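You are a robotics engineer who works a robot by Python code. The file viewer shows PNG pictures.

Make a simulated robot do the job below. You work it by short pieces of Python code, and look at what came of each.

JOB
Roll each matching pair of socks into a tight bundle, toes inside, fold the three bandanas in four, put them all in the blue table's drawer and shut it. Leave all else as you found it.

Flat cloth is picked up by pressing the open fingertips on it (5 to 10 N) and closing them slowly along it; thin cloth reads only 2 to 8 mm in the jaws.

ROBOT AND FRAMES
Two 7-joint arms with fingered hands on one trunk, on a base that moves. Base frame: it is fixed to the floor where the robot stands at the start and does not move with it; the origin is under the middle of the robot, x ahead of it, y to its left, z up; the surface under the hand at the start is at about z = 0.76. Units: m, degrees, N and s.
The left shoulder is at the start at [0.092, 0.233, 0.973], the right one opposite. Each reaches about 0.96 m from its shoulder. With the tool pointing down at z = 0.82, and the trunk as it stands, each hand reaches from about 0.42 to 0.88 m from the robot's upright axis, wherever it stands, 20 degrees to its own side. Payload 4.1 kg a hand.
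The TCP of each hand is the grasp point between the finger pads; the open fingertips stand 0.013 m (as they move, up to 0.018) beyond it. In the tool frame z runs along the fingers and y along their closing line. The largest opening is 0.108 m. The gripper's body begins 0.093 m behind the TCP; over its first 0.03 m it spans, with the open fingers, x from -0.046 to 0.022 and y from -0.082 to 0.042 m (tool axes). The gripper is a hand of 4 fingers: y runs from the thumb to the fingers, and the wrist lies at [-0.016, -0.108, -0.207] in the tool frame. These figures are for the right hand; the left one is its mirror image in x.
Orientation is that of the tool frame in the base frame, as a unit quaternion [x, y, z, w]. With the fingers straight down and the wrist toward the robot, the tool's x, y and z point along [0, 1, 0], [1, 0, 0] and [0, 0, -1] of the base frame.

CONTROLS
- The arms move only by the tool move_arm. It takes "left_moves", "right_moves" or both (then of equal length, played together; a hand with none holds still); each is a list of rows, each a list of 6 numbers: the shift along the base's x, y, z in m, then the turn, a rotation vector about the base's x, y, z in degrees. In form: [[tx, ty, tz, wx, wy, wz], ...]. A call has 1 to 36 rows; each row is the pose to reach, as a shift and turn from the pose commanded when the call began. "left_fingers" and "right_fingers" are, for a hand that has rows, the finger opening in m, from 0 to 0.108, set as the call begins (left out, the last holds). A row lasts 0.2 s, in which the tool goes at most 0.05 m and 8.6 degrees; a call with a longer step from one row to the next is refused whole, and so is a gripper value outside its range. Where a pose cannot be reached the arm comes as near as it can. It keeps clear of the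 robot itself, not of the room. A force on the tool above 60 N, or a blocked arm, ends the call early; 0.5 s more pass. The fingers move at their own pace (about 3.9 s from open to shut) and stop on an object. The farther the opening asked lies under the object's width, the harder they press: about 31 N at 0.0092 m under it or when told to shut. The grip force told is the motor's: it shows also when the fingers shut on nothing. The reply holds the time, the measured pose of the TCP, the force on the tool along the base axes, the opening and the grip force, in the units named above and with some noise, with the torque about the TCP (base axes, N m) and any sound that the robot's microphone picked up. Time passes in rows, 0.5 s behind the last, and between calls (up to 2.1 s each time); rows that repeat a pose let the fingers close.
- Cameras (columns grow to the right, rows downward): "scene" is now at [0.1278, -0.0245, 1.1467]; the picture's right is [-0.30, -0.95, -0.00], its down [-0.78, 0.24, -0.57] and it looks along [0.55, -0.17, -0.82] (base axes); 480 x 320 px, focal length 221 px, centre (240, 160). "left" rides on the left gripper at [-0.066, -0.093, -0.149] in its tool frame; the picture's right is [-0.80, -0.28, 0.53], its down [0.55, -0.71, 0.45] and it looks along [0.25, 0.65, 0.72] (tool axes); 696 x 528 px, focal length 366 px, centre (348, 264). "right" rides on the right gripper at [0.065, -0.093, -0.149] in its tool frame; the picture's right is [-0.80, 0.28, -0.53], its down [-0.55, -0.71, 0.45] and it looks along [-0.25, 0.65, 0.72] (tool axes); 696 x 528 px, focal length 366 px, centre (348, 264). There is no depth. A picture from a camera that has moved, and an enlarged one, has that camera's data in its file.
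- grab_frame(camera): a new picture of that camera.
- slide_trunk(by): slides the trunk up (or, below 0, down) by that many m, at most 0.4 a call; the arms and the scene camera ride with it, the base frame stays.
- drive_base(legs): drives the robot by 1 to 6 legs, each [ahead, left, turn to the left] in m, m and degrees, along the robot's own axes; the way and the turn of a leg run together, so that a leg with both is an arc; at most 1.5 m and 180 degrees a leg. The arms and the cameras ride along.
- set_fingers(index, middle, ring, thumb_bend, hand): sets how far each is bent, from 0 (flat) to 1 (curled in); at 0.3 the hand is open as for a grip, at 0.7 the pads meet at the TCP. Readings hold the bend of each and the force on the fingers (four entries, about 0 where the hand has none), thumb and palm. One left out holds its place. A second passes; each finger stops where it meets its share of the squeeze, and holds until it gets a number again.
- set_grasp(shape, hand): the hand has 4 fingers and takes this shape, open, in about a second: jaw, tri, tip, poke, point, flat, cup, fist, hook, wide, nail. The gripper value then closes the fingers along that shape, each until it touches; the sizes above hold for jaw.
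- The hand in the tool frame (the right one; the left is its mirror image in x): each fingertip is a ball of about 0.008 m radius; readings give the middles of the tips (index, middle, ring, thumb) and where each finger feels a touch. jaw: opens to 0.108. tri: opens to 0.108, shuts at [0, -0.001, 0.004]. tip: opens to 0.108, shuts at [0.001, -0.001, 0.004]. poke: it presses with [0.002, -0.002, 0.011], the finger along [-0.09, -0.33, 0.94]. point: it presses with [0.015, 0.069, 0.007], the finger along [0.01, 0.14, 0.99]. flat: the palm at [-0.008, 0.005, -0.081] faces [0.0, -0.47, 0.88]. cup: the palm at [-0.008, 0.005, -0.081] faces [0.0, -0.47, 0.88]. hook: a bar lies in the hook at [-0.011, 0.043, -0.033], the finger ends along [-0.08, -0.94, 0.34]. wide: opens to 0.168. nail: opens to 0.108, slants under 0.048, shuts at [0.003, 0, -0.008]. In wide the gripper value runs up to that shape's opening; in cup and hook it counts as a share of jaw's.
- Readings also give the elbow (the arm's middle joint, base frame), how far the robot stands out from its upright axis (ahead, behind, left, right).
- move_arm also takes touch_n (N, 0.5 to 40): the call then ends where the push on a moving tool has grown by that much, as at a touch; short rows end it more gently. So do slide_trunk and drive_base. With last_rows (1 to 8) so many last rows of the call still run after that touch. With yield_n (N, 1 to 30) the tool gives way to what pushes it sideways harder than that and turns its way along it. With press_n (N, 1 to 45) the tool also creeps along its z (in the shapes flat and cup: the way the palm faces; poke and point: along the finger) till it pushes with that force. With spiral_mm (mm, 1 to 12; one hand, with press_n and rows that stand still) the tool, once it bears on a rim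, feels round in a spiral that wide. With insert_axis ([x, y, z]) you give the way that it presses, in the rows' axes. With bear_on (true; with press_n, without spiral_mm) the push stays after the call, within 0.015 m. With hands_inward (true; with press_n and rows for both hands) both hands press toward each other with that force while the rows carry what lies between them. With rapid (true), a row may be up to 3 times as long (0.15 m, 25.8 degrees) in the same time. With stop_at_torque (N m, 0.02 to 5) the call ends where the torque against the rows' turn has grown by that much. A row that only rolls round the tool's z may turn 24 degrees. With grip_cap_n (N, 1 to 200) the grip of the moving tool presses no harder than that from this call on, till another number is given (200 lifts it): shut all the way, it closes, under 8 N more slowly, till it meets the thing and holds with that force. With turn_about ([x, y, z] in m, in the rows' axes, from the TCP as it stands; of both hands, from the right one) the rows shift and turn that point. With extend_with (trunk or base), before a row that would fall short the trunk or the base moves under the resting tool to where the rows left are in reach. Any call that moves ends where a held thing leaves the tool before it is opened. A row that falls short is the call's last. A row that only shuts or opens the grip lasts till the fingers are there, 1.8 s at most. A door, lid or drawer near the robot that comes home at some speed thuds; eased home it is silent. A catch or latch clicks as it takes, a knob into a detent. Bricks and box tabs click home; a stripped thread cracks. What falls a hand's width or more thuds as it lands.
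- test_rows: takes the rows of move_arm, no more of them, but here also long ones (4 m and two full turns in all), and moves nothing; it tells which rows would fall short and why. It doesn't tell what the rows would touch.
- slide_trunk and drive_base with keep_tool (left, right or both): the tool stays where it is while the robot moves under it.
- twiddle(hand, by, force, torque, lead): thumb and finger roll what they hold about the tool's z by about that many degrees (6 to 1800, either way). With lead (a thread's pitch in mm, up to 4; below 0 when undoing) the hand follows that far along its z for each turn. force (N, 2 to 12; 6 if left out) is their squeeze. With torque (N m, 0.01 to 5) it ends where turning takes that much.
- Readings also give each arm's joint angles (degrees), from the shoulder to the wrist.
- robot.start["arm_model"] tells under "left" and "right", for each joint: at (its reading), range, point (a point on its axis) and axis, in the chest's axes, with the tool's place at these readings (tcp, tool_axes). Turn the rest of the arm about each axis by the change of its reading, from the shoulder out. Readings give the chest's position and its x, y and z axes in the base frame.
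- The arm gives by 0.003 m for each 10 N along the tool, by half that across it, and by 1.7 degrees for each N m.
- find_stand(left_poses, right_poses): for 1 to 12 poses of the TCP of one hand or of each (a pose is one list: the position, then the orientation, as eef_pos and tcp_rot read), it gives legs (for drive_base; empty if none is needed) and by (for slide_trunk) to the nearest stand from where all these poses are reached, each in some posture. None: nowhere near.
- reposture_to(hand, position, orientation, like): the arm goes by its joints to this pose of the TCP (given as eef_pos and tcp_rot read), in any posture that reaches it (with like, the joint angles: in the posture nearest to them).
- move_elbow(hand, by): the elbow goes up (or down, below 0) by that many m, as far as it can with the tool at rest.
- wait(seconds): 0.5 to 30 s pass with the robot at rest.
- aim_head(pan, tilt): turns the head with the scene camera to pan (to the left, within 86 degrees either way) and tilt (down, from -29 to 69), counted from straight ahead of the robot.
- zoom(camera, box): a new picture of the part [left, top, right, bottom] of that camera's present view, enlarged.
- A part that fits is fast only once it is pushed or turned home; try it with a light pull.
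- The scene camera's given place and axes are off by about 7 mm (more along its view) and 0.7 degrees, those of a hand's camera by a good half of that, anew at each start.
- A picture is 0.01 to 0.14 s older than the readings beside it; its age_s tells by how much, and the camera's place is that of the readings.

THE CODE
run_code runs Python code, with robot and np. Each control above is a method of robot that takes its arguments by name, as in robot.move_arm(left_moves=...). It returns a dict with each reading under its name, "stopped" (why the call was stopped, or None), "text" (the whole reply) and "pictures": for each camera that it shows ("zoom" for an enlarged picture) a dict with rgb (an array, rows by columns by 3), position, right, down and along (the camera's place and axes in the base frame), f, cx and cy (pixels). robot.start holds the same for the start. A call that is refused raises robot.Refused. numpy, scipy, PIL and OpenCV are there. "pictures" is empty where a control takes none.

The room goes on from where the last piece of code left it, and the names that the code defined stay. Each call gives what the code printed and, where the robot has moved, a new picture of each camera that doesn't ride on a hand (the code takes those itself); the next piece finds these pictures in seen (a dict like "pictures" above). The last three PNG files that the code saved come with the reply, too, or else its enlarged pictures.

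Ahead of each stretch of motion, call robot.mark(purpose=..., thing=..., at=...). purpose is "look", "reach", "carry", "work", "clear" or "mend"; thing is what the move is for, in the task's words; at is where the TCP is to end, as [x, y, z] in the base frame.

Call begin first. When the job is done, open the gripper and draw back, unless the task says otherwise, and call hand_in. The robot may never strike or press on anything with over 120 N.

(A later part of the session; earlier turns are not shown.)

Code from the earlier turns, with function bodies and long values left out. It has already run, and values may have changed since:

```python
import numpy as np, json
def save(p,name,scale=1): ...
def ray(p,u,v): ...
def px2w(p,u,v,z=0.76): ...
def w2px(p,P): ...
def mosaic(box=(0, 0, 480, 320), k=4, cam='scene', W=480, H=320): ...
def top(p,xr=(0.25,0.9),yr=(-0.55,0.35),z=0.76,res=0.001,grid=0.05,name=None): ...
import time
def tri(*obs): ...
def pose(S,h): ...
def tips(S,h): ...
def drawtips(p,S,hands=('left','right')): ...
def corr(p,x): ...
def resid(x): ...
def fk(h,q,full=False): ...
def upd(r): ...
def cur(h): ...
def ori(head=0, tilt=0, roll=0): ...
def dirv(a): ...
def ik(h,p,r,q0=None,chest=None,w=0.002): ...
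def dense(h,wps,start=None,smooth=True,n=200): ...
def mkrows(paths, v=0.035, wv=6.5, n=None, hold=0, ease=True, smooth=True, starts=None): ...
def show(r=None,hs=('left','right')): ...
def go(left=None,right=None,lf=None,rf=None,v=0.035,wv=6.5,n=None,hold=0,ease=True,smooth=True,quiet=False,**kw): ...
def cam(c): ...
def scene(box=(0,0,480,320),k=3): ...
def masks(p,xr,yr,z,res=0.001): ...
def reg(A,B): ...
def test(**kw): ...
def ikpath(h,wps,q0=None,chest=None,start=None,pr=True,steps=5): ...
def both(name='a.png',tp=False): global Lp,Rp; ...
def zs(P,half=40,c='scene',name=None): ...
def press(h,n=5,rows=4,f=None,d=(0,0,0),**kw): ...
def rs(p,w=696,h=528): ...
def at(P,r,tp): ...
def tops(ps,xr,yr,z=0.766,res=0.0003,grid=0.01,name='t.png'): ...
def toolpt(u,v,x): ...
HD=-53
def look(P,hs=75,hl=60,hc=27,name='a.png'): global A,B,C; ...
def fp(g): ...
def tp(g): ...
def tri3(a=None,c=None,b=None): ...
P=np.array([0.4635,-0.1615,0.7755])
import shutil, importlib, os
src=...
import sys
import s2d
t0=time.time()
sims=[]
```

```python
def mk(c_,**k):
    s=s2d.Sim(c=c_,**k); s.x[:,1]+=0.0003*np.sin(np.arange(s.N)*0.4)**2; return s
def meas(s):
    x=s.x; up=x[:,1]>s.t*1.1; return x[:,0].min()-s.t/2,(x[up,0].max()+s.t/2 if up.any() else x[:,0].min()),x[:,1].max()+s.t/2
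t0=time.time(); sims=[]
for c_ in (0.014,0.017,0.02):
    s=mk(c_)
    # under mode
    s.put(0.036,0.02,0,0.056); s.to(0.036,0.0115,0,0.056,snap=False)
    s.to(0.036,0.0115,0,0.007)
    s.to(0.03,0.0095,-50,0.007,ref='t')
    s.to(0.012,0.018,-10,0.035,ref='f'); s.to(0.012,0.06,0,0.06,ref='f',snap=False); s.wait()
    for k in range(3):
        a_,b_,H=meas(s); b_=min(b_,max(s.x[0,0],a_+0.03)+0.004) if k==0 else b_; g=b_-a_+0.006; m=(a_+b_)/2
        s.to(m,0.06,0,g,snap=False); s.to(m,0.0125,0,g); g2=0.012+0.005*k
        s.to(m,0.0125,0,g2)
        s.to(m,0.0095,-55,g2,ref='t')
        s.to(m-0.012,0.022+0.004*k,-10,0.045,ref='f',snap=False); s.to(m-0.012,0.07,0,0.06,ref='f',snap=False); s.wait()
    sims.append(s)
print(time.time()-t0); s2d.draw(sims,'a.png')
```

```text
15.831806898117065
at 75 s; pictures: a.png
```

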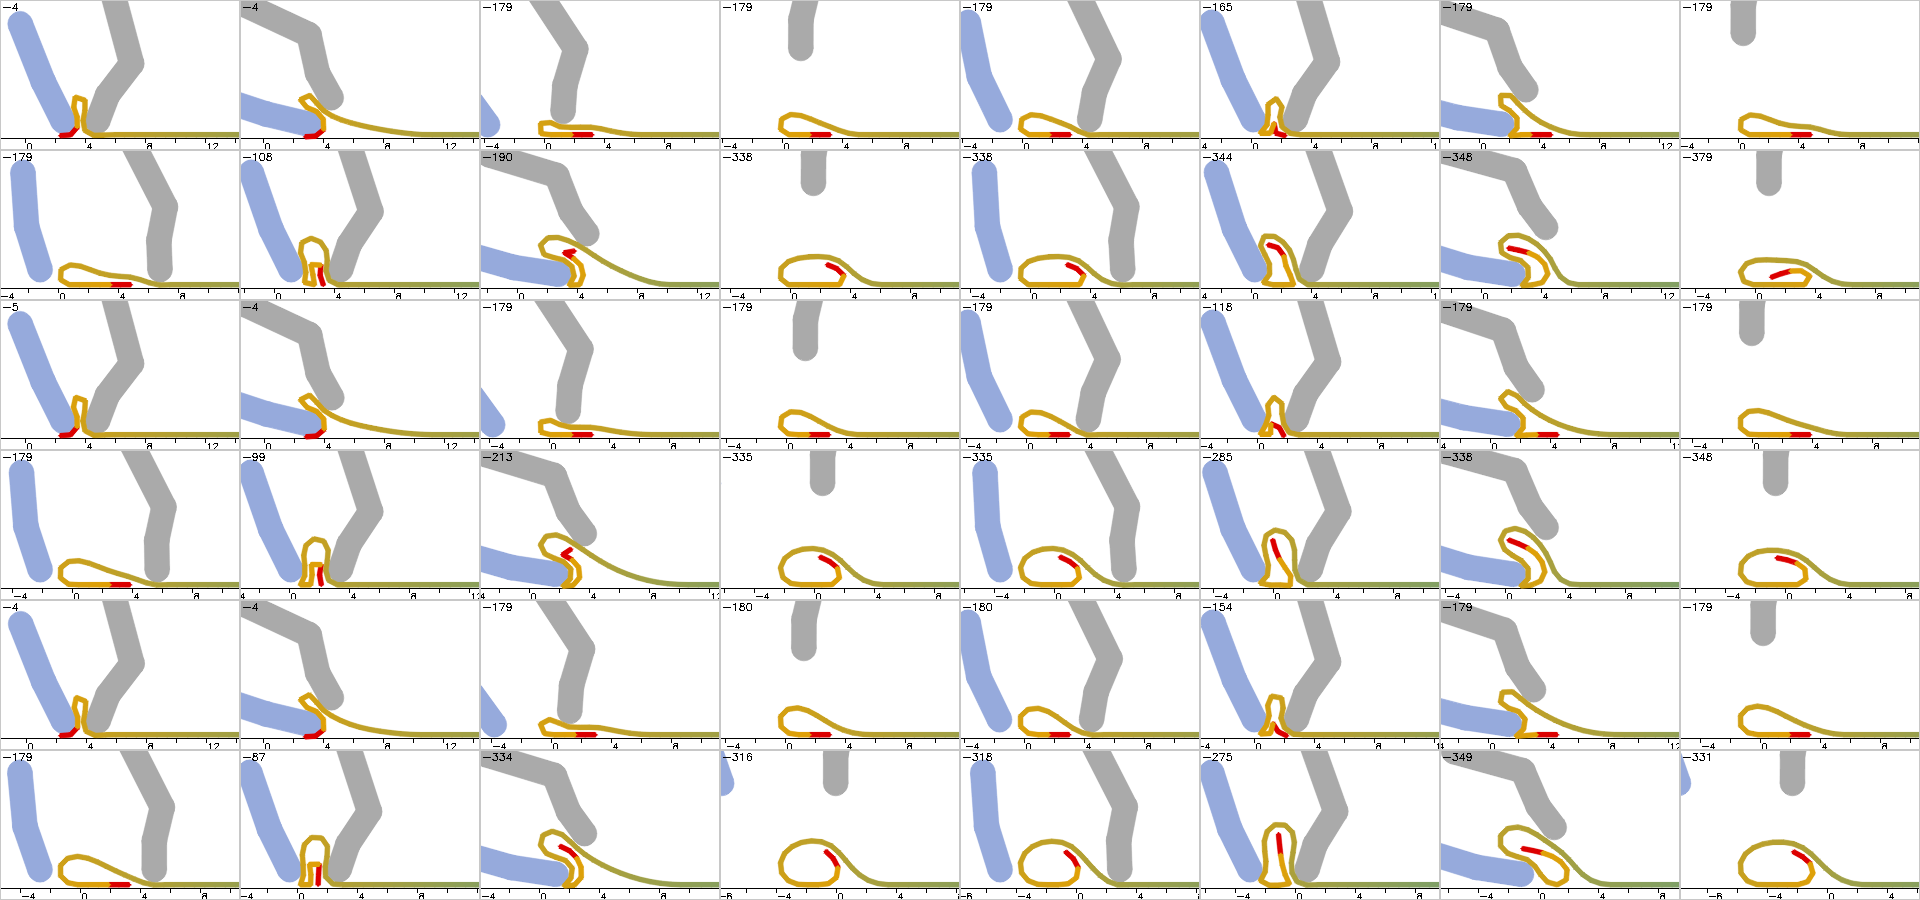

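```python
import copy
def flatshape(sg):
    def f(p):
        s_,h_,al=p[0],p[1],np.radians(p[2])
        F=np.array([[s_-sg*L_*np.cos(al),h_+L_*np.sin(al)] for L_ in(0,0.03,0.06,0.10)])
        return np.vstack([F,[[s_,h_+0.3],[s_,h_+0.31],[s_,h_+0.32]]])
    return f
def flatroll(s,sg=1,al=15,u=0.06,sq=0.75,grow=0.004,snap=True):
    x=s.x; k=np.argmax(x[:,1]); H=x[k,1]+s.t/2; s.shape=flatshape(sg); a_=np.radians(al)
    st=np.array([x[k,0]+sg*0.004,H*sq+0.008])
    s.put(st[0],0.08,al,0,ref='f'); s.to(st[0],st[1],al,0,ref='f',T=0.3,snap=snap)
    dv=np.array([sg*u*(1+np.cos(a_)),-u*np.sin(a_)+grow])
    s.to(*(st+dv/2),al,0,ref='f',snap=snap); s.to(*(st+dv),al,0,ref='f',snap=snap); s.to(*(st+dv+[0,0.05]),al,0,ref='f',T=0.3,snap=False); s.wait(0.5); s.shape=None
U=[copy.deepcopy(s) for s in sims]
t0=time.time()
for s in U:
    s.frames=s.frames[-1:]
    flatroll(s,-1); flatroll(s,-1,snap=False); flatroll(s,-1,snap=False); flatroll(s,-1,snap=False)
O=[]
for c_ in (0.014,0.017,0.02):
    s=mk(c_)
    s.put(0.022,0.02,0,0.028); s.to(0.022,0.0115,0,0.028,snap=False); s.to(0.022,0.0115,0,0.007,snap=False)
    s.to(0.05,0.04,25,0.007,ref='f',snap=False); s.to(0.115,0.025,55,0.007,ref='f')
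    s.to(0.15,0.02,40,0.035,ref='f',snap=False); s.to(0.15,0.07,5,0.06,ref='f',snap=False); s.wait()
    a_,b_,H=meas(s); b_=s.x[0,0]+0.003; g=b_-a_+0.006; m=(a_+b_)/2
    s.to(m,0.06,0,g,snap=False); s.to(m,0.0125,0,g); s.to(m,0.0125,0,0.02)
    s.to(m+0.03,0.014,60,0.02,ref='f'); s.to(m+0.035,0.03,20,0.04,ref='t'); s.to(m+0.035,0.08,20,0.04,ref='t',snap=False); s.wait()
    flatroll(s,1,snap=False)
    O.append(s)
print(time.time()-t0); s2d.draw(U+O,'a.png')
```

```text
21.46600317955017
at 75 s; pictures: a.png
```

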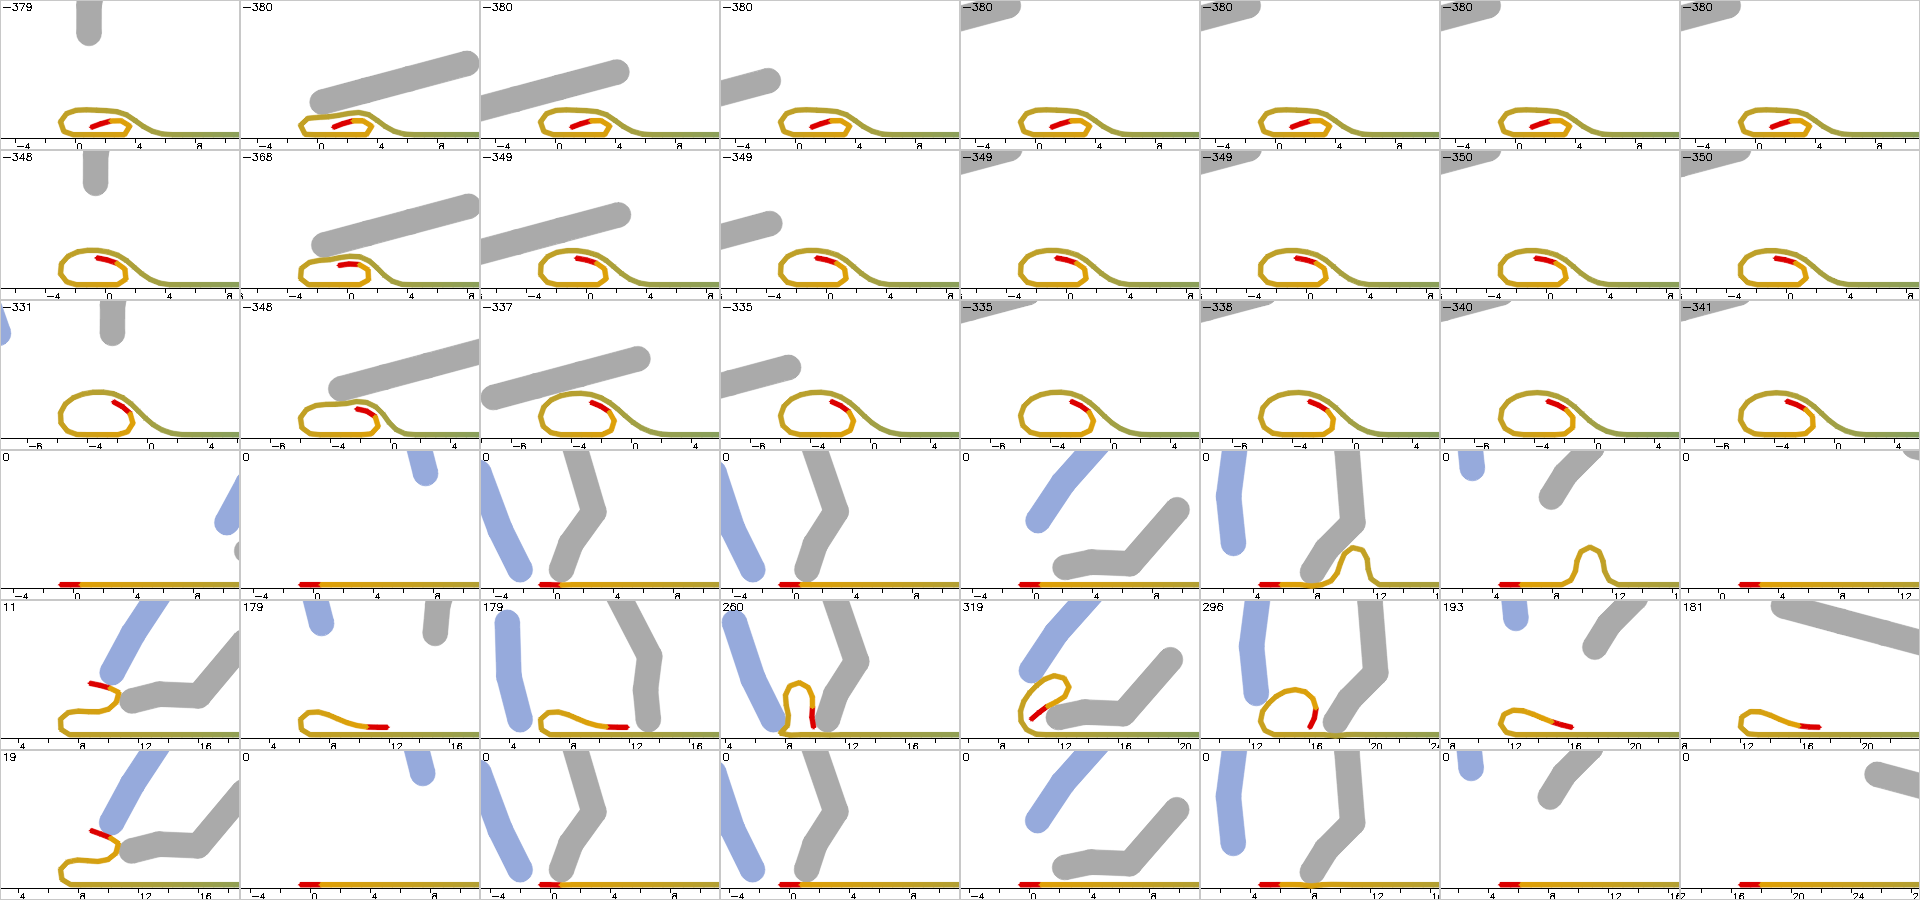

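```python
sims=[]
for mu in (0.7,1.2):
  row=None
  for c_ in (0.007,0.009,0.011,0.013,0.015,0.017,0.02,0.025):
    s=s2d.Sim(c=c_,t=0.003,N=64,mut=mu,muc=mu,dt=1.2e-4)
    pts=np.array([[0,0.0015],[0.036,0.0015],[0.040,0.006],[0.036,0.0105],[0.017,0.0125],[0.013,0.017],[0.017,0.0215],[0.034,0.019],[0.055,0.006],[0.07,0.0015],[0.5,0.0015]])
    L_=np.r_[0,np.cumsum(np.linalg.norm(np.diff(pts,axis=0),axis=1))]; u=np.arange(s.N)*s.l
    s.x=np.c_[np.interp(u,L_,pts[:,0]),np.interp(u,L_,pts[:,1])]; s.wait(1.0)
    if row is None: row=s
    else: row.frames+=s.frames
  sims.append(row)
s2d.draw(sims,'a.png')
```

```text
at 75 s; pictures: a.png
```

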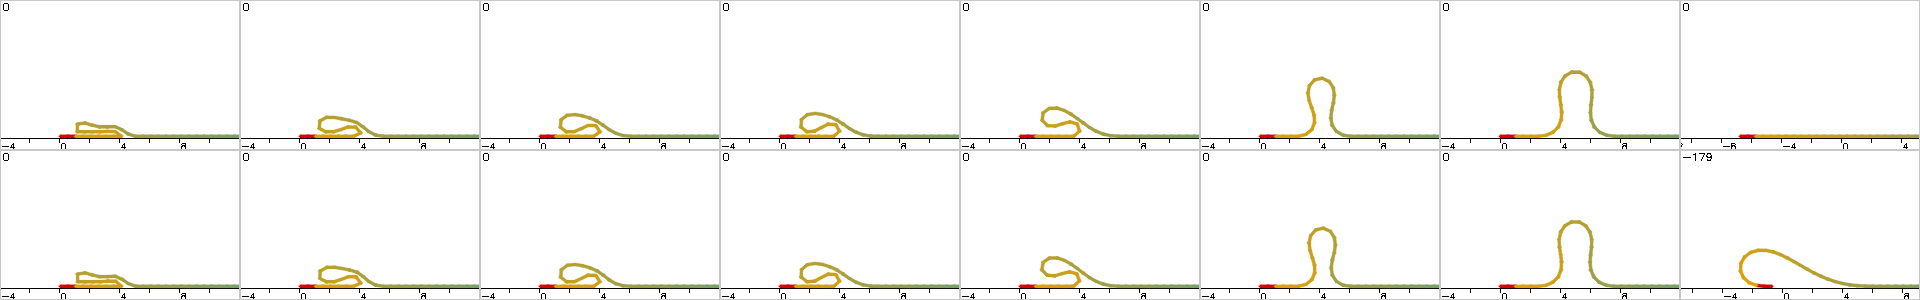

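```python
def first(s,carry=0.095):
    s.put(0.026,0.02,0,0.034); s.to(0.026,0.0115,0,0.034,snap=False); s.to(0.026,0.0115,0,0.006,snap=False)
    s.to(0.05,0.035,25,0.006,ref='f',snap=False); s.to(carry,0.02,55,0.006,ref='f')
    s.to(carry+0.02,0.022,15,0.03,ref='t',snap=False); s.to(carry+0.02,0.07,5,0.05,ref='t',snap=False); s.wait()
def ovstroke(s,g2=0.014,tl=60,snap=True,hth=0.024,ahead=0.0,end=None):
    a_,b_,H=meas(s); b_=max(b_,s.x[:8,0].max()+0.003)+ahead; g=b_-a_+0.006; m=(a_+b_)/2
    s.to(m,0.07,0,g,snap=False); s.to(m,0.0125,0,g,snap=False); s.to(m,0.0125,0,g2,snap=snap)
    f=m+0.008+g2/2
    s.to(f,0.014,tl,g2,ref='f',snap=snap)
    th=s.H[4].copy()
    s.to(th[0]+0.022,hth+0.006,30,g2+0.015,ref='t',snap=snap); s.to(th[0]+0.045,hth,10,g2+0.03,ref='t',snap=snap); s.to(th[0]+0.048,0.08,10,g2+0.03,ref='t',snap=False); s.wait()
O=[]; t0=time.time()
for c_ in (0.010,0.0125,0.015):
    s=mk(c_); first(s); s.frames=s.frames[-1:]
    ovstroke(s); ovstroke(s,0.02,hth=0.028); ovstroke(s,0.025,hth=0.032)
    O.append(s)
print(time.time()-t0); s2d.draw(O,'a.png')
```

```text
16.65803575515747
at 75 s; pictures: a.png
```

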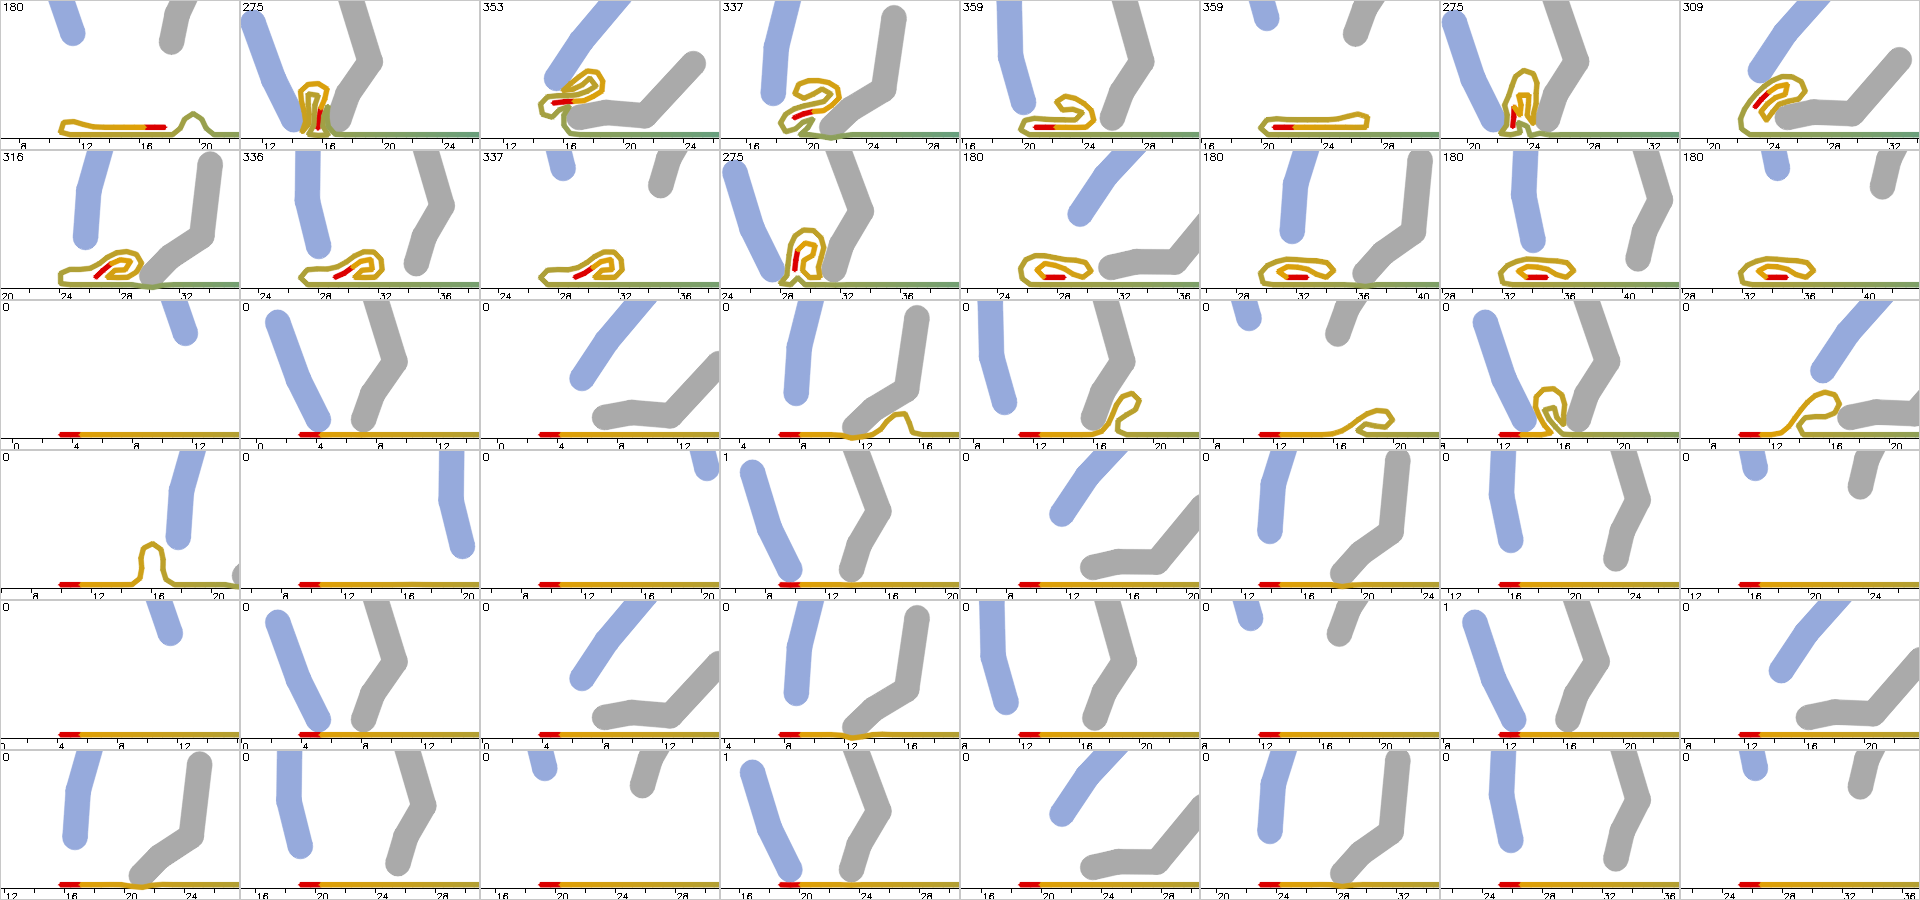

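```python
src='''
import numpy as np, cv2
G=9.81; N=44; L=0.31; l=L/(N-1)
HS=np.array([[0,1],[1,2],[2,3],[4,5],[5,6]]); M=N-1+5
SA=np.r_[np.arange(N-1),N+HS[:,0]]; SB=np.r_[np.arange(1,N),N+HS[:,1]]
_i=np.arange(N)[:,None]; _j=np.arange(M)[None,:]; ALLOW=~((_j<N-1)&(_j>=_i-2)&(_j<=_i+1))
def hand(T,tilt,g,sgn=1):
    # T thumb tip (complex), arrays of any shape -> (...,7) complex; lifts clear of table
    I=np.interp; gs=[0,.032,.046,.108]; g2=[0,.046,.108]; o=np.ones_like(g)
    y=np.stack([.008+g/2,I(g,gs,[.0153,.0286,.034,.052]),I(g,gs,[.0324,.0406,.0432,.0443]),.022*o,-.008-g/2,I(g,g2,[-.0211,-.0449,-.059]),I(g,g2,[-.038,-.0518,-.0505])],-1)
    z=np.stack([.004*o,I(g,gs,[-.0139,-.0124,-.0145,-.018]),I(g,gs,[-.0342,-.0352,-.0367,-.041]),-.08*o,.004*o,I(g,g2,[-.0219,-.0248,-.025]),-.061*o],-1)
    P=(y-1j*z)*np.exp(-1j*np.radians(tilt))[...,None]; P=P-P[...,4:5]
    P=sgn*P.real+1j*P.imag+T[...,None]
    return P
def simulate(X0,Hs,par,dT=0.04,dt=4e-4,rec=None):
    # X0 (B,N) complex; Hs (K,B,7); par (B,5): c,t,muf,muc,mut
    B=len(X0); f4=np.float32; c8=np.complex64; W=N+7
    Z=np.concatenate([X0,Hs[0]],1).astype(c8); V=np.zeros((B,W),c8); Zf=Z.reshape(-1); Vf=V.reshape(-1)
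    Bs=(G*par[:,0]**3/l).astype(f4)[:,None]; t=par[:,1].astype(f4); EA=f4(12*G); kc=f4(330*G)
    RAD=np.concatenate([np.repeat(t[:,None],N-1,1),np.repeat(t[:,None]/2+0.008,5,1)],1).astype(f4)
    MU=np.concatenate([np.repeat(par[:,3:4],N-1,1),np.repeat(par[:,2:3],5,1)],1).astype(f4)
    FT=np.zeros((B,N,M),f4); tt=np.zeros((B,N),f4); mut=par[:,4:5].astype(f4); th2=(t/2)[:,None]
    Mo=np.zeros((B,N),f4); n=int(round(dT/dt)); ft=None; maxpen=np.zeros(B); frames=[]; dt=f4(dt); lf=f4(l); J=c8(1j)
    for K in range(1,len(Hs)):
        V[:,N:]=(Hs[K]-Z[:,N:])/(n*dt)
        for k in range(n):
            if k%25==0:
                if ft is not None:
                    FT[pb,pi,pj]=ft; np.maximum.at(maxpen,pb,pen/rad*(pj<N-1))
                a=Z[:,SA]; e=Z[:,SB]-a
                mid=a+e/2; dd=Z[:,:N,None]-mid[:,None,:]
                m=(dd.real**2+dd.imag**2<((RAD+np.abs(e)/2+0.003)**2)[:,None,:])&ALLOW
                pb,pi,pj=np.nonzero(m); r=Z[pb,pi]-a[pb,pj]; ee=e[pb,pj]; u=np.clip((r/ee).real,0,1)
                kp=np.abs(r-u*ee)<RAD[pb,pj]+0.0025; 
                FT[pb[~kp],pi[~kp],pj[~kp]]=0
                pb,pi,pj=pb[kp],pi[kp],pj[kp]; ft=FT[pb,pi,pj]; rad=RAD[pb,pj]; mu=MU[pb,pj]
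                ip=pb*W+pi; ia=pb*W+SA[pj]; ib=pb*W+SB[pj]; al=np.r_[ip,ia,ib]; kk=(np.where(pj<N-1,0.5,1.3)*kc).astype(f4); kt=kk*dt*f4(0.5)
            e=Z[:,1:N]-Z[:,:N-1]; le=np.abs(e); tn=e/le; tc=tn.conj(); dv=(V[:,1:N]-V[:,:N-1])*tc
            q=tn[:,1:]*tc[:,:-1]; om=dv.imag/le
            Mo[:,1:-1]=Bs*(np.arctan2(q.imag,q.real)+f4(0.002)*(om[:,1:]-om[:,:-1]))
            f=(EA*(le/lf-1)+f4(1.2)*dv.real+J*((Mo[:,:-1]-Mo[:,1:])/le))*tn
            a=Zf[ia]; e=Zf[ib]-a; r=Zf[ip]-a; u=np.clip((r/e).real,0,1); dd=r-u*e; d=np.abs(dd)+f4(1e-9); nn=dd/d; u1=1-u
            vr=(Vf[ip]-Vf[ia]*u1-Vf[ib]*u)*nn.conj(); pen=rad-d
            fn=np.maximum(kk*pen-f4(0.4)*vr.real,0)*(pen>0)
            lim=mu*fn; ft=np.minimum(np.maximum(ft-kt*vr.imag,-lim),lim)
            fc=(fn+J*np.minimum(np.maximum(ft-f4(0.25)*vr.imag,-lim),lim))*nn
            w=np.concatenate([fc,-fc*u1,-fc*u])
            F=(np.bincount(al,w.real,B*W)+1j*np.bincount(al,w.imag,B*W)).astype(c8).reshape(B,W)[:,:N]
            F[:,:-1]+=f; F[:,1:]-=f
            Vn=V[:,:N]; p=th2-Z[:,:N].imag; fn=np.maximum(2*kc*p-f4(0.8)*Vn.imag,0)*(p>0); lim=mut*fn
            tt=np.minimum(np.maximum(tt-kc*dt*Vn.real,-lim),lim)
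            F+=np.minimum(np.maximum(tt-f4(0.5)*Vn.real,-lim),lim)+J*fn
            Vn+=dt*(F/lf-c8(1j*G)-f4(6)*Vn); Z+=dt*V
        if rec is not None and K in rec: frames.append(Z.copy())
    return Z[:,:N].astype(complex),maxpen,frames
def turning(X):
    e=np.diff(X[:,::-1],axis=1); th=np.angle(e[:,1:]*e[:,:-1].conj()); return -th
def feats(X,par,under=False):
    t=par[:,1:2]; a=X.real.min(1)-t[:,0]/2
    lim=X.imag>t*1.15
    b=np.where(lim,X.real,-9).max(1)+t[:,0]/2; b=np.maximum(b,a+0.01)
    return a,b,X.imag.max(1)+t[:,0]/2
def traj(Wp,steps,sgn=1,hmin=(0.0125,0.009)):
    # Wp (K,B,4): thumb s,h,tilt,g ; steps: frames per segment
    out=[Wp[:1]]
    for i,n in enumerate(steps): out.append(Wp[i]+(Wp[i+1]-Wp[i])*(np.arange(1,n+1)/n)[:,None,None])
    P=np.concatenate(out); H=hand(P[...,0]+1j*P[...,1],np.clip(P[...,2],-55,68),np.clip(P[...,3],0.0,0.108),sgn)
    lo=np.array([hmin[0]]*4+[hmin[1]]*2+[0.014]); up=np.maximum((lo-H.imag).max(-1),0)
    return H+1j*up[...,None]
def draw(frames,par,name,ids,w=240,h=150,k=1500,cols=8):
    rows=[]
    for b in ids:
        ims=[]; o=frames[0][b,:N].real.min()-0.03
        for Z in frames:
            x=Z[b,:N]; H=Z[b,N:]; im=np.full((h,w,3),255,np.uint8); o=x.real.min()-0.035
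            P=lambda p:(int((p.real-o)*k*16),int((h-12-p.imag*k)*16))
            cv2.line(im,(0,h-12),(w,h-12),(0,0,0),1)
            for t in np.arange(-0.2,0.6,0.02):
                u=int((t-o)*k); cv2.line(im,(u,h-12),(u,h-8),(0,0,0),1)
                if abs(t/0.04-round(t/0.04))<0.01: cv2.putText(im,'%d'%round(t*100),(u+1,h-1),0,0.3,(0,0,0),1)
            for a,c in HS: cv2.line(im,P(H[a]),P(H[c]),(170,170,170) if a<4 else (150,170,220),int(0.016*k),cv2.LINE_AA,4)
            for i in range(N-1): cv2.line(im,P(x[i]),P(x[i+1]),(220,0,0) if i<2 else (230-4*i,160,4*i),max(1,int(par[b,1]*k*0.5)),cv2.LINE_AA,4)
            cv2.putText(im,'%d c%.1f'%(np.degrees(turning(x[None]).sum()),par[b,0]*1000),(2,10),0,0.35,(0,0,0),1)
            cv2.rectangle(im,(0,0),(w-1,h-1),(200,200,200),1); ims.append(im)
        while len(ims)%cols: ims.append(np.full((h,w,3),235,np.uint8))
        for i in range(0,len(ims),cols): rows.append(np.hstack(ims[i:i+cols]))
    cv2.imwrite(name,np.vstack(rows)[...,::-1])
def poly(pts):
    pts=np.asarray(pts); L_=np.r_[0,np.cumsum(np.abs(np.diff(pts)))]; u=np.arange(N)*l
    return np.interp(u,L_,pts.real)+1j*np.interp(u,L_,pts.imag)
def settle(X,par,T=0.6):
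    Hs=np.full((int(T/0.04)+1,len(X),7),0.5j)+np.arange(7)*0.01
    return simulate(X,Hs,par)[0]
def randpar(rng,B):
    return np.c_[rng.uniform(0.010,0.015,B),rng.uniform(0.0042,0.006,B),rng.uniform(0.9,1.3,B),rng.uniform(0.6,1.0,B),rng.uniform(0.35,0.6,B)]
'''
open('b2d.py','w').write(src); import b2d; importlib.reload(b2d)
rng=np.random.default_rng(0)
par=b2d.randpar(rng,8); par[:,0]=np.linspace(0.010,0.015,8)
fr=[]
for fl in (0.03,0.035,0.04,0.045,0.05,0.055,0.06,0.07):
    X=np.array([b2d.poly([fl+0.008j,0.012+0.018j,0.003+0.017j,0.0+0.01j,0.003+0.004j,0.01+0.0025j,0.6+0.0025j])]*8)
    t0=time.time(); X=b2d.settle(X,par,1.0); fr.append(np.c_[X,np.full((8,7),0.5j)])
print(time.time()-t0)
t0=time.time(); b2d.settle(np.repeat(X,16,0),np.repeat(par,16,0),0.2); print(time.time()-t0)
b2d.draw(fr,par,'a.png',[0,2,4,5,7])
```

```text
0.34235453605651855
0.27173328399658203
at 75 s; pictures: a.png
```

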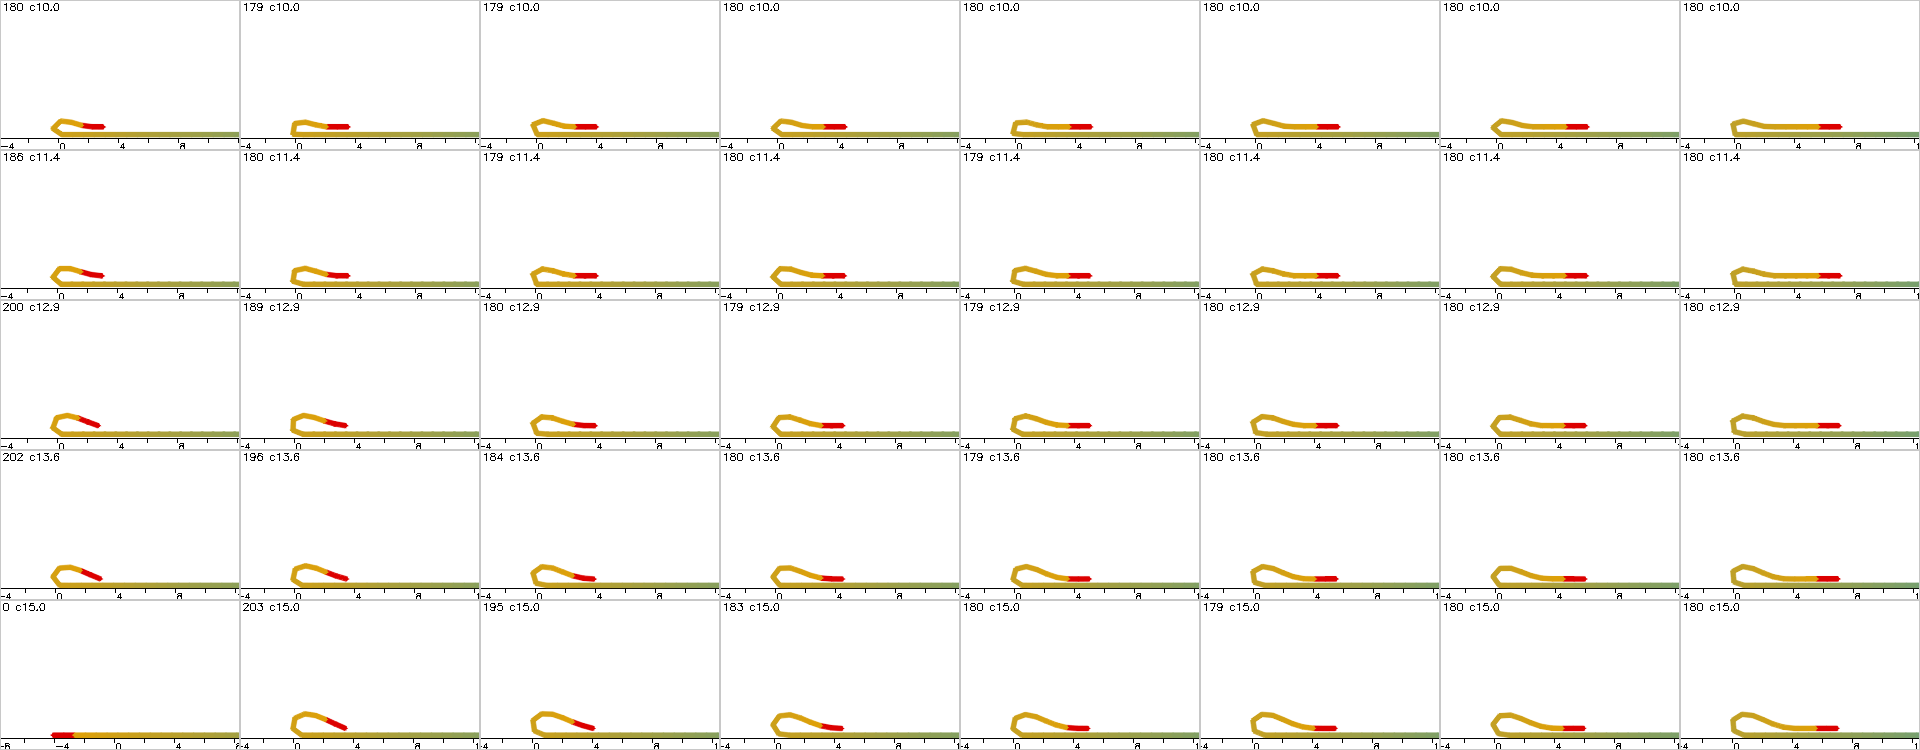

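```python
src='''
import numpy as np, b2d, multiprocessing as mp, time
from b2d import *
def build(P,X,par,noise,sgn=1,dirn=1):
    # P (B,K,4) params. thumb s: first 2 relative to a, rest relative to b; g of first relative to length
    a,b,H=feats(X,par); a=a+noise[:,0]; b=b+noise[:,0]+noise[:,1]
    W=np.transpose(P,(1,0,2)).copy(); K=len(W)
    for k in range(K):
        w=min(1,k/3.)
        W[k,:,0]+=(a*(1-w)+b*w) if sgn*dirn>0 or dirn<0 and sgn>0 else b
        W[k,:,1]+=noise[:,2]
    W[0,:,3]+=(b-a)
    s=W[:1].copy(); s[...,1]+=0.04; e=W[-1:].copy(); e[...,1]+=0.05
    W=np.concatenate([s,W,e,e]); steps=[4]+[6]*(K-1)+[4,10]
    return traj(W,steps,sgn),np.cumsum(steps)
def score(X1,X0,par,mpen,dirn=1):
    th=turning(X1)*dirn; T=th.sum(1); T0=(turning(X0)*dirn).sum(1); neg=-np.minimum(th,0).sum(1)
    a,b,H=feats(X1,par)
    return np.minimum(T-T0,np.radians(270))/np.pi-0.25*neg/np.pi-0.6*np.maximum(b-a-0.035,0)/0.02-2*np.maximum(mpen-0.45,0)
def ev(arg):
    P,X,par,noise,sgn,dirn=arg
    Hs,_=build(P,X,par,noise,sgn,dirn); X1,mpen,_=simulate(X,Hs,par); s=score(X1,X,par,mpen,dirn)
    return np.nan_to_num(s,nan=-3)
def cem(mu,sd,XS,PS,gens=20,pop=40,nc=6,seed=0,sgn=1,dirn=1,tmax=200):
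    rng=np.random.default_rng(seed); t0=time.time(); sd0=sd.copy()
    with mp.get_context('fork').Pool(2) as pool:
        for g in range(gens):
            ids=rng.choice(len(XS),nc,replace=False); nz=rng.normal(0,1,(nc,3))*[0.002,0.002,0.001]
            C=mu+sd*rng.normal(0,1,(pop,)+mu.shape); C[0]=mu
            P=np.repeat(C,nc,0); X=np.tile(XS[ids],(pop,1)); pr=np.tile(PS[ids],(pop,1)); n_=np.tile(nz,(pop,1)); h=len(P)//2
            S=np.concatenate(pool.map(ev,[(P[:h],X[:h],pr[:h],n_[:h],sgn,dirn),(P[h:],X[h:],pr[h:],n_[h:],sgn,dirn)])).reshape(pop,nc).mean(1)
            el=np.argsort(-S)[:pop//5]; w=np.log(len(el)+0.5)-np.log(np.arange(1,len(el)+1)); w/=w.sum()
            sd=np.maximum(0.75*sd+0.25*np.sqrt(np.tensordot(w,(C[el]-mu)**2,1)),sd0*0.15); mu=np.tensordot(w,C[el],1)
            if g%4==0: print(g,'mu %.2f best %.2f mean %.2f'%(S[0],S.max(),S.mean()),int(time.time()-t0),flush=True)
            if time.time()-t0>tmax: break
    return mu,sd
def play(mu,XS,PS,name=None,ids=None,sgn=1,dirn=1,seed=1):
    nz=np.random.default_rng(seed).normal(0,1,(len(XS),3))*[0.002,0.002,0.001]
    Hs,cs=build(np.repeat(mu[None],len(XS),0),XS,PS,nz,sgn,dirn); rec=list(cs[:-2])+[cs[-1]]
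    X1,mpen,fr=simulate(XS,Hs,PS,rec=rec)
    print('turn',np.round(np.degrees(turning(X1).sum(1))).astype(int)); a,b,H=feats(X1,PS); print('len',np.round((b-a)*1000).astype(int))
    if name: draw(fr,PS,name,ids if ids is not None else range(6))
    return X1
'''
open('opt.py','w').write(src); import opt; importlib.reload(opt)
PS=b2d.randpar(rng,24); fls=rng.uniform(0.04,0.052,24)
XS=b2d.settle(np.array([b2d.poly([fl+0.008j,0.012+0.018j,0.003+0.017j,0.0+0.01j,0.003+0.004j,0.01+0.0025j,0.6+0.0025j]) for fl in fls]),PS,0.8)
mu=np.array([[-0.012,0.009,-5,0.002],[-0.005,0.009,-10,0.022],[-0.015,0.018,15,0.012],[-0.01,0.034,55,0.01],[0.015,0.032,40,0.015],[0.03,0.024,10,0.03]])
sd=np.tile([0.007,0.006,18,0.008],(6,1)).astype(float)
mu2,sd2=opt.cem(mu,sd,XS,PS,gens=40,tmax=150); print(mu2)
X2=opt.play(mu2,XS,PS,'a.png')
```

```text
0 mu -0.59 best -0.00 mean -0.70 2
4 mu 0.44 best 0.44 mean -0.34 10
8 mu 0.59 best 0.59 mean 0.25 18
12 mu 0.36 best 0.47 mean 0.09 27
16 mu 0.60 best 0.64 mean 0.42 35
20 mu 0.59 best 0.59 mean 0.35 44
24 mu 0.54 best 0.57 mean 0.42 52
28 mu -0.12 best 0.60 mean 0.32 62
32 mu 0.52 best 0.66 mean 0.49 71
36 mu 0.63 best 0.65 mean 0.46 81
[[ -0.0121   0.003  -39.4456  -0.0012]
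 [ -0.0172   0.0125  11.6108   0.0211]
 [ -0.0033   0.0204  17.307    0.0054]
 [ -0.0206   0.0454  21.3471  -0.018 ]
 [ -0.0073   0.0261  33.2473   0.0364]
 [  0.0211   0.0267 -64.9417   0.0342]]
turn [356 361 360 361 360 349 350 361 180 358 210 361 358 349 360 360 361 357 361 361 360 360 361 361]
len [41 44 42 46 47 41 38 48 58 44 44 57 42 41 47 43 45 46 46 44 46 40 44 47]
at 75 s; pictures: a.png
```

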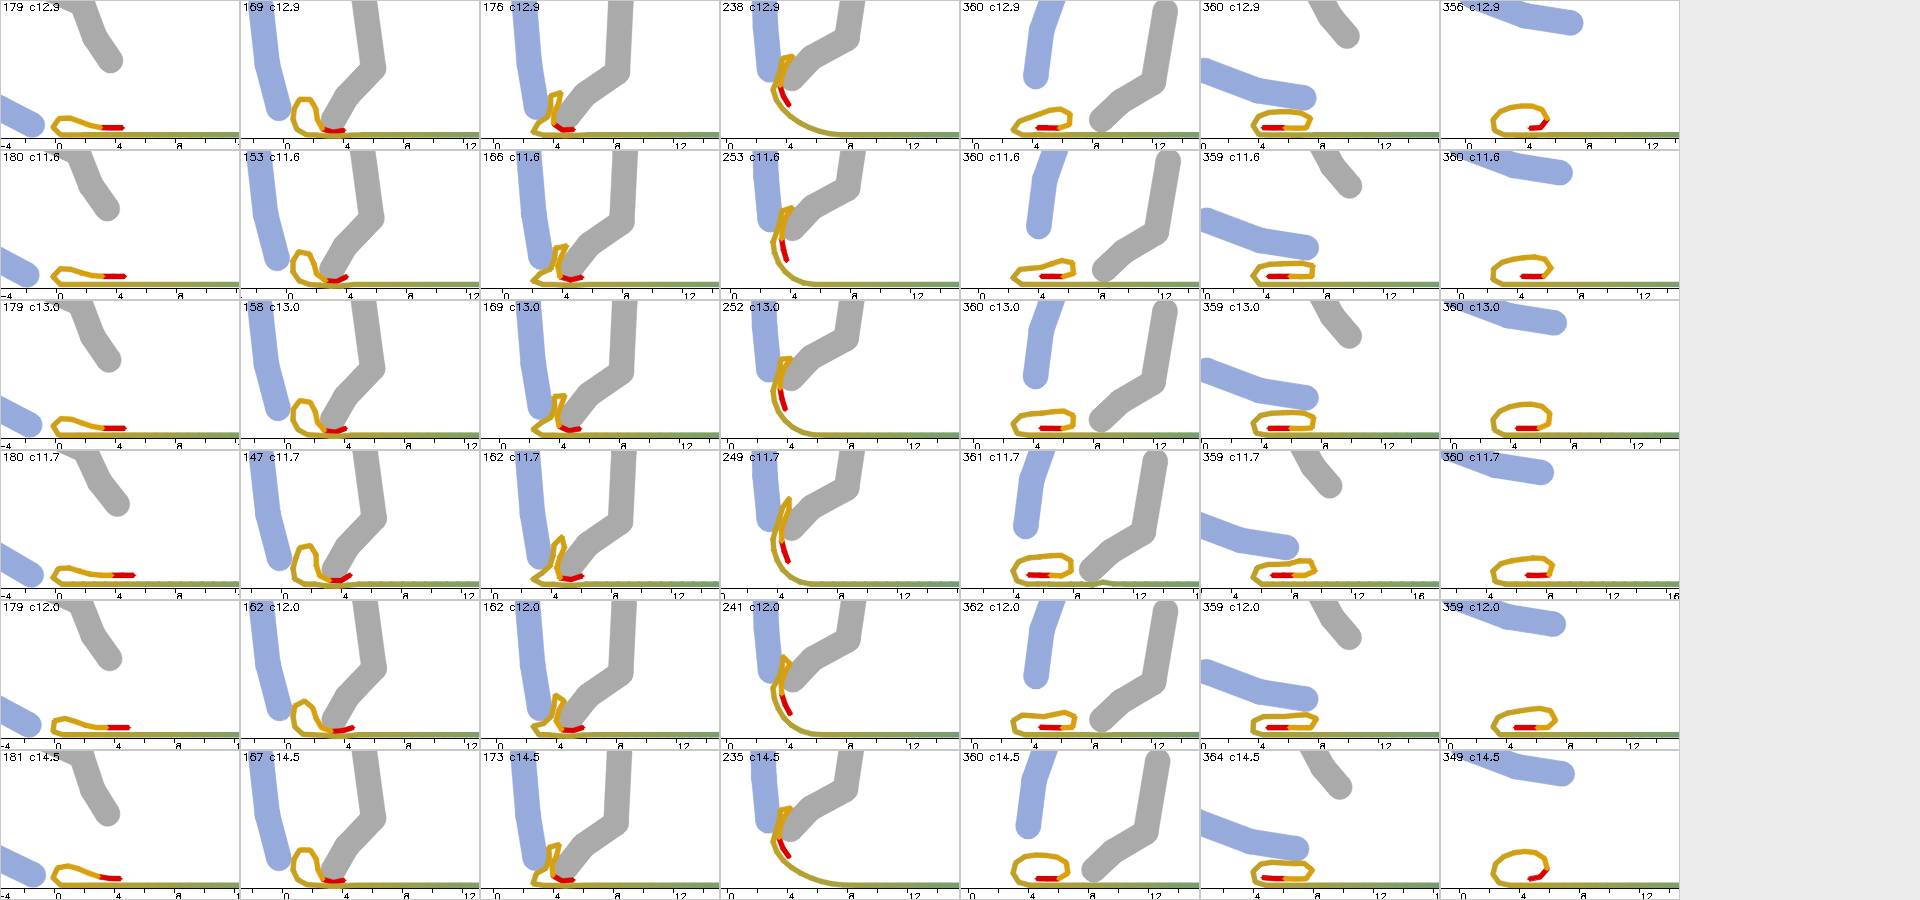

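```python
def keep(X,PS,lo):
    k=np.degrees(b2d.turning(X).sum(1))>lo; X=X[k]; X=X-X.real.min(1,keepdims=True); return X,PS[k]
X3,P3=keep(X2,PS,330)
mu=np.array([[-0.012,0.009,-35,0.0],[-0.003,0.009,-30,0.018],[-0.01,0.02,10,0.01],[-0.012,0.045,45,0.01],[0.012,0.034,50,0.015],[0.025,0.028,10,0.04]])
mu3,sd3=opt.cem(mu,sd,X3,P3,gens=70,tmax=200); print(mu3)
X3o=opt.play(mu3,X3,P3,'a.png')
```

```text
Traceback (most recent call last):
  File "code48", line 5, in <module>
    mu3,sd3=opt.cem(mu,sd,X3,P3,gens=70,tmax=200); print(mu3)
            ~~~~~~~^^^^^^^^^^^^^^^^^^^^^^^^^^^^^^
_pickle.PicklingError: Can't pickle <function ev at 0x7fa8da5772e0>: it's not the same object as opt.ev
at 75 s; pictures: none, as the robot has not moved
```

```python
sys.modules['opt']=opt; sys.modules['b2d']=b2d
import opt as _o; print(_o is opt, opt.ev is sys.modules['opt'].ev)
try:
    mu3,sd3=opt.cem(mu,np.tile([0.007,0.006,18,0.008],(6,1)).astype(float),X3,P3,gens=70,tmax=200)
except Exception as e:
    print(e); importlib.reload(opt); mu3,sd3=opt.cem(mu,np.tile([0.007,0.006,18,0.008],(6,1)).astype(float),X3,P3,gens=70,tmax=200)
print(mu3)
X3o=opt.play(mu3,X3,P3,'a.png')
```

```text
True True
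0 mu -1.00 best -0.83 mean -1.55 2
4 mu -0.65 best -0.43 mean -0.96 10
8 mu -0.72 best -0.32 mean -0.72 18
12 mu -0.33 best -0.28 mean -0.57 26
16 mu -0.48 best -0.26 mean -0.49 34
20 mu -0.34 best -0.33 mean -0.45 42
24 mu -0.43 best -0.38 mean -0.52 50
28 mu -0.51 best -0.34 mean -0.53 57
32 mu -0.45 best -0.25 mean -0.53 65
36 mu -0.34 best -0.26 mean -0.37 72
40 mu -0.32 best -0.32 mean -0.36 80
44 mu -0.47 best -0.26 mean -0.41 87
48 mu -0.56 best -0.31 mean -0.51 95
52 mu -0.37 best -0.36 mean -0.39 103
56 mu -0.33 best -0.31 mean -0.38 111
60 mu -0.38 best -0.29 mean -0.40 119
64 mu -0.29 best -0.26 mean -0.31 127
68 mu -0.41 best -0.35 mean -0.48 134
[[  -0.0116   -0.0136 -112.9382    0.0111]
 [   0.0081    0.0055 -112.3882    0.0209]
 [   0.0239    0.0352  -47.7163    0.0235]
 [  -0.0366    0.0542   55.8569    0.0013]
 [  -0.0027    0.0236  -82.2245    0.0067]
 [   0.0219    0.0265    4.01      0.0566]]
turn [358 361 361 361 360 359 359 360 360 360 358 180 360 360 360 361 361 361 360 361 360 361]
len [41 44 43 45 46 40 39 49 45 59 42 55 46 43 45 45 46 45 47 39 43 46]
at 75 s; pictures: a.png
```

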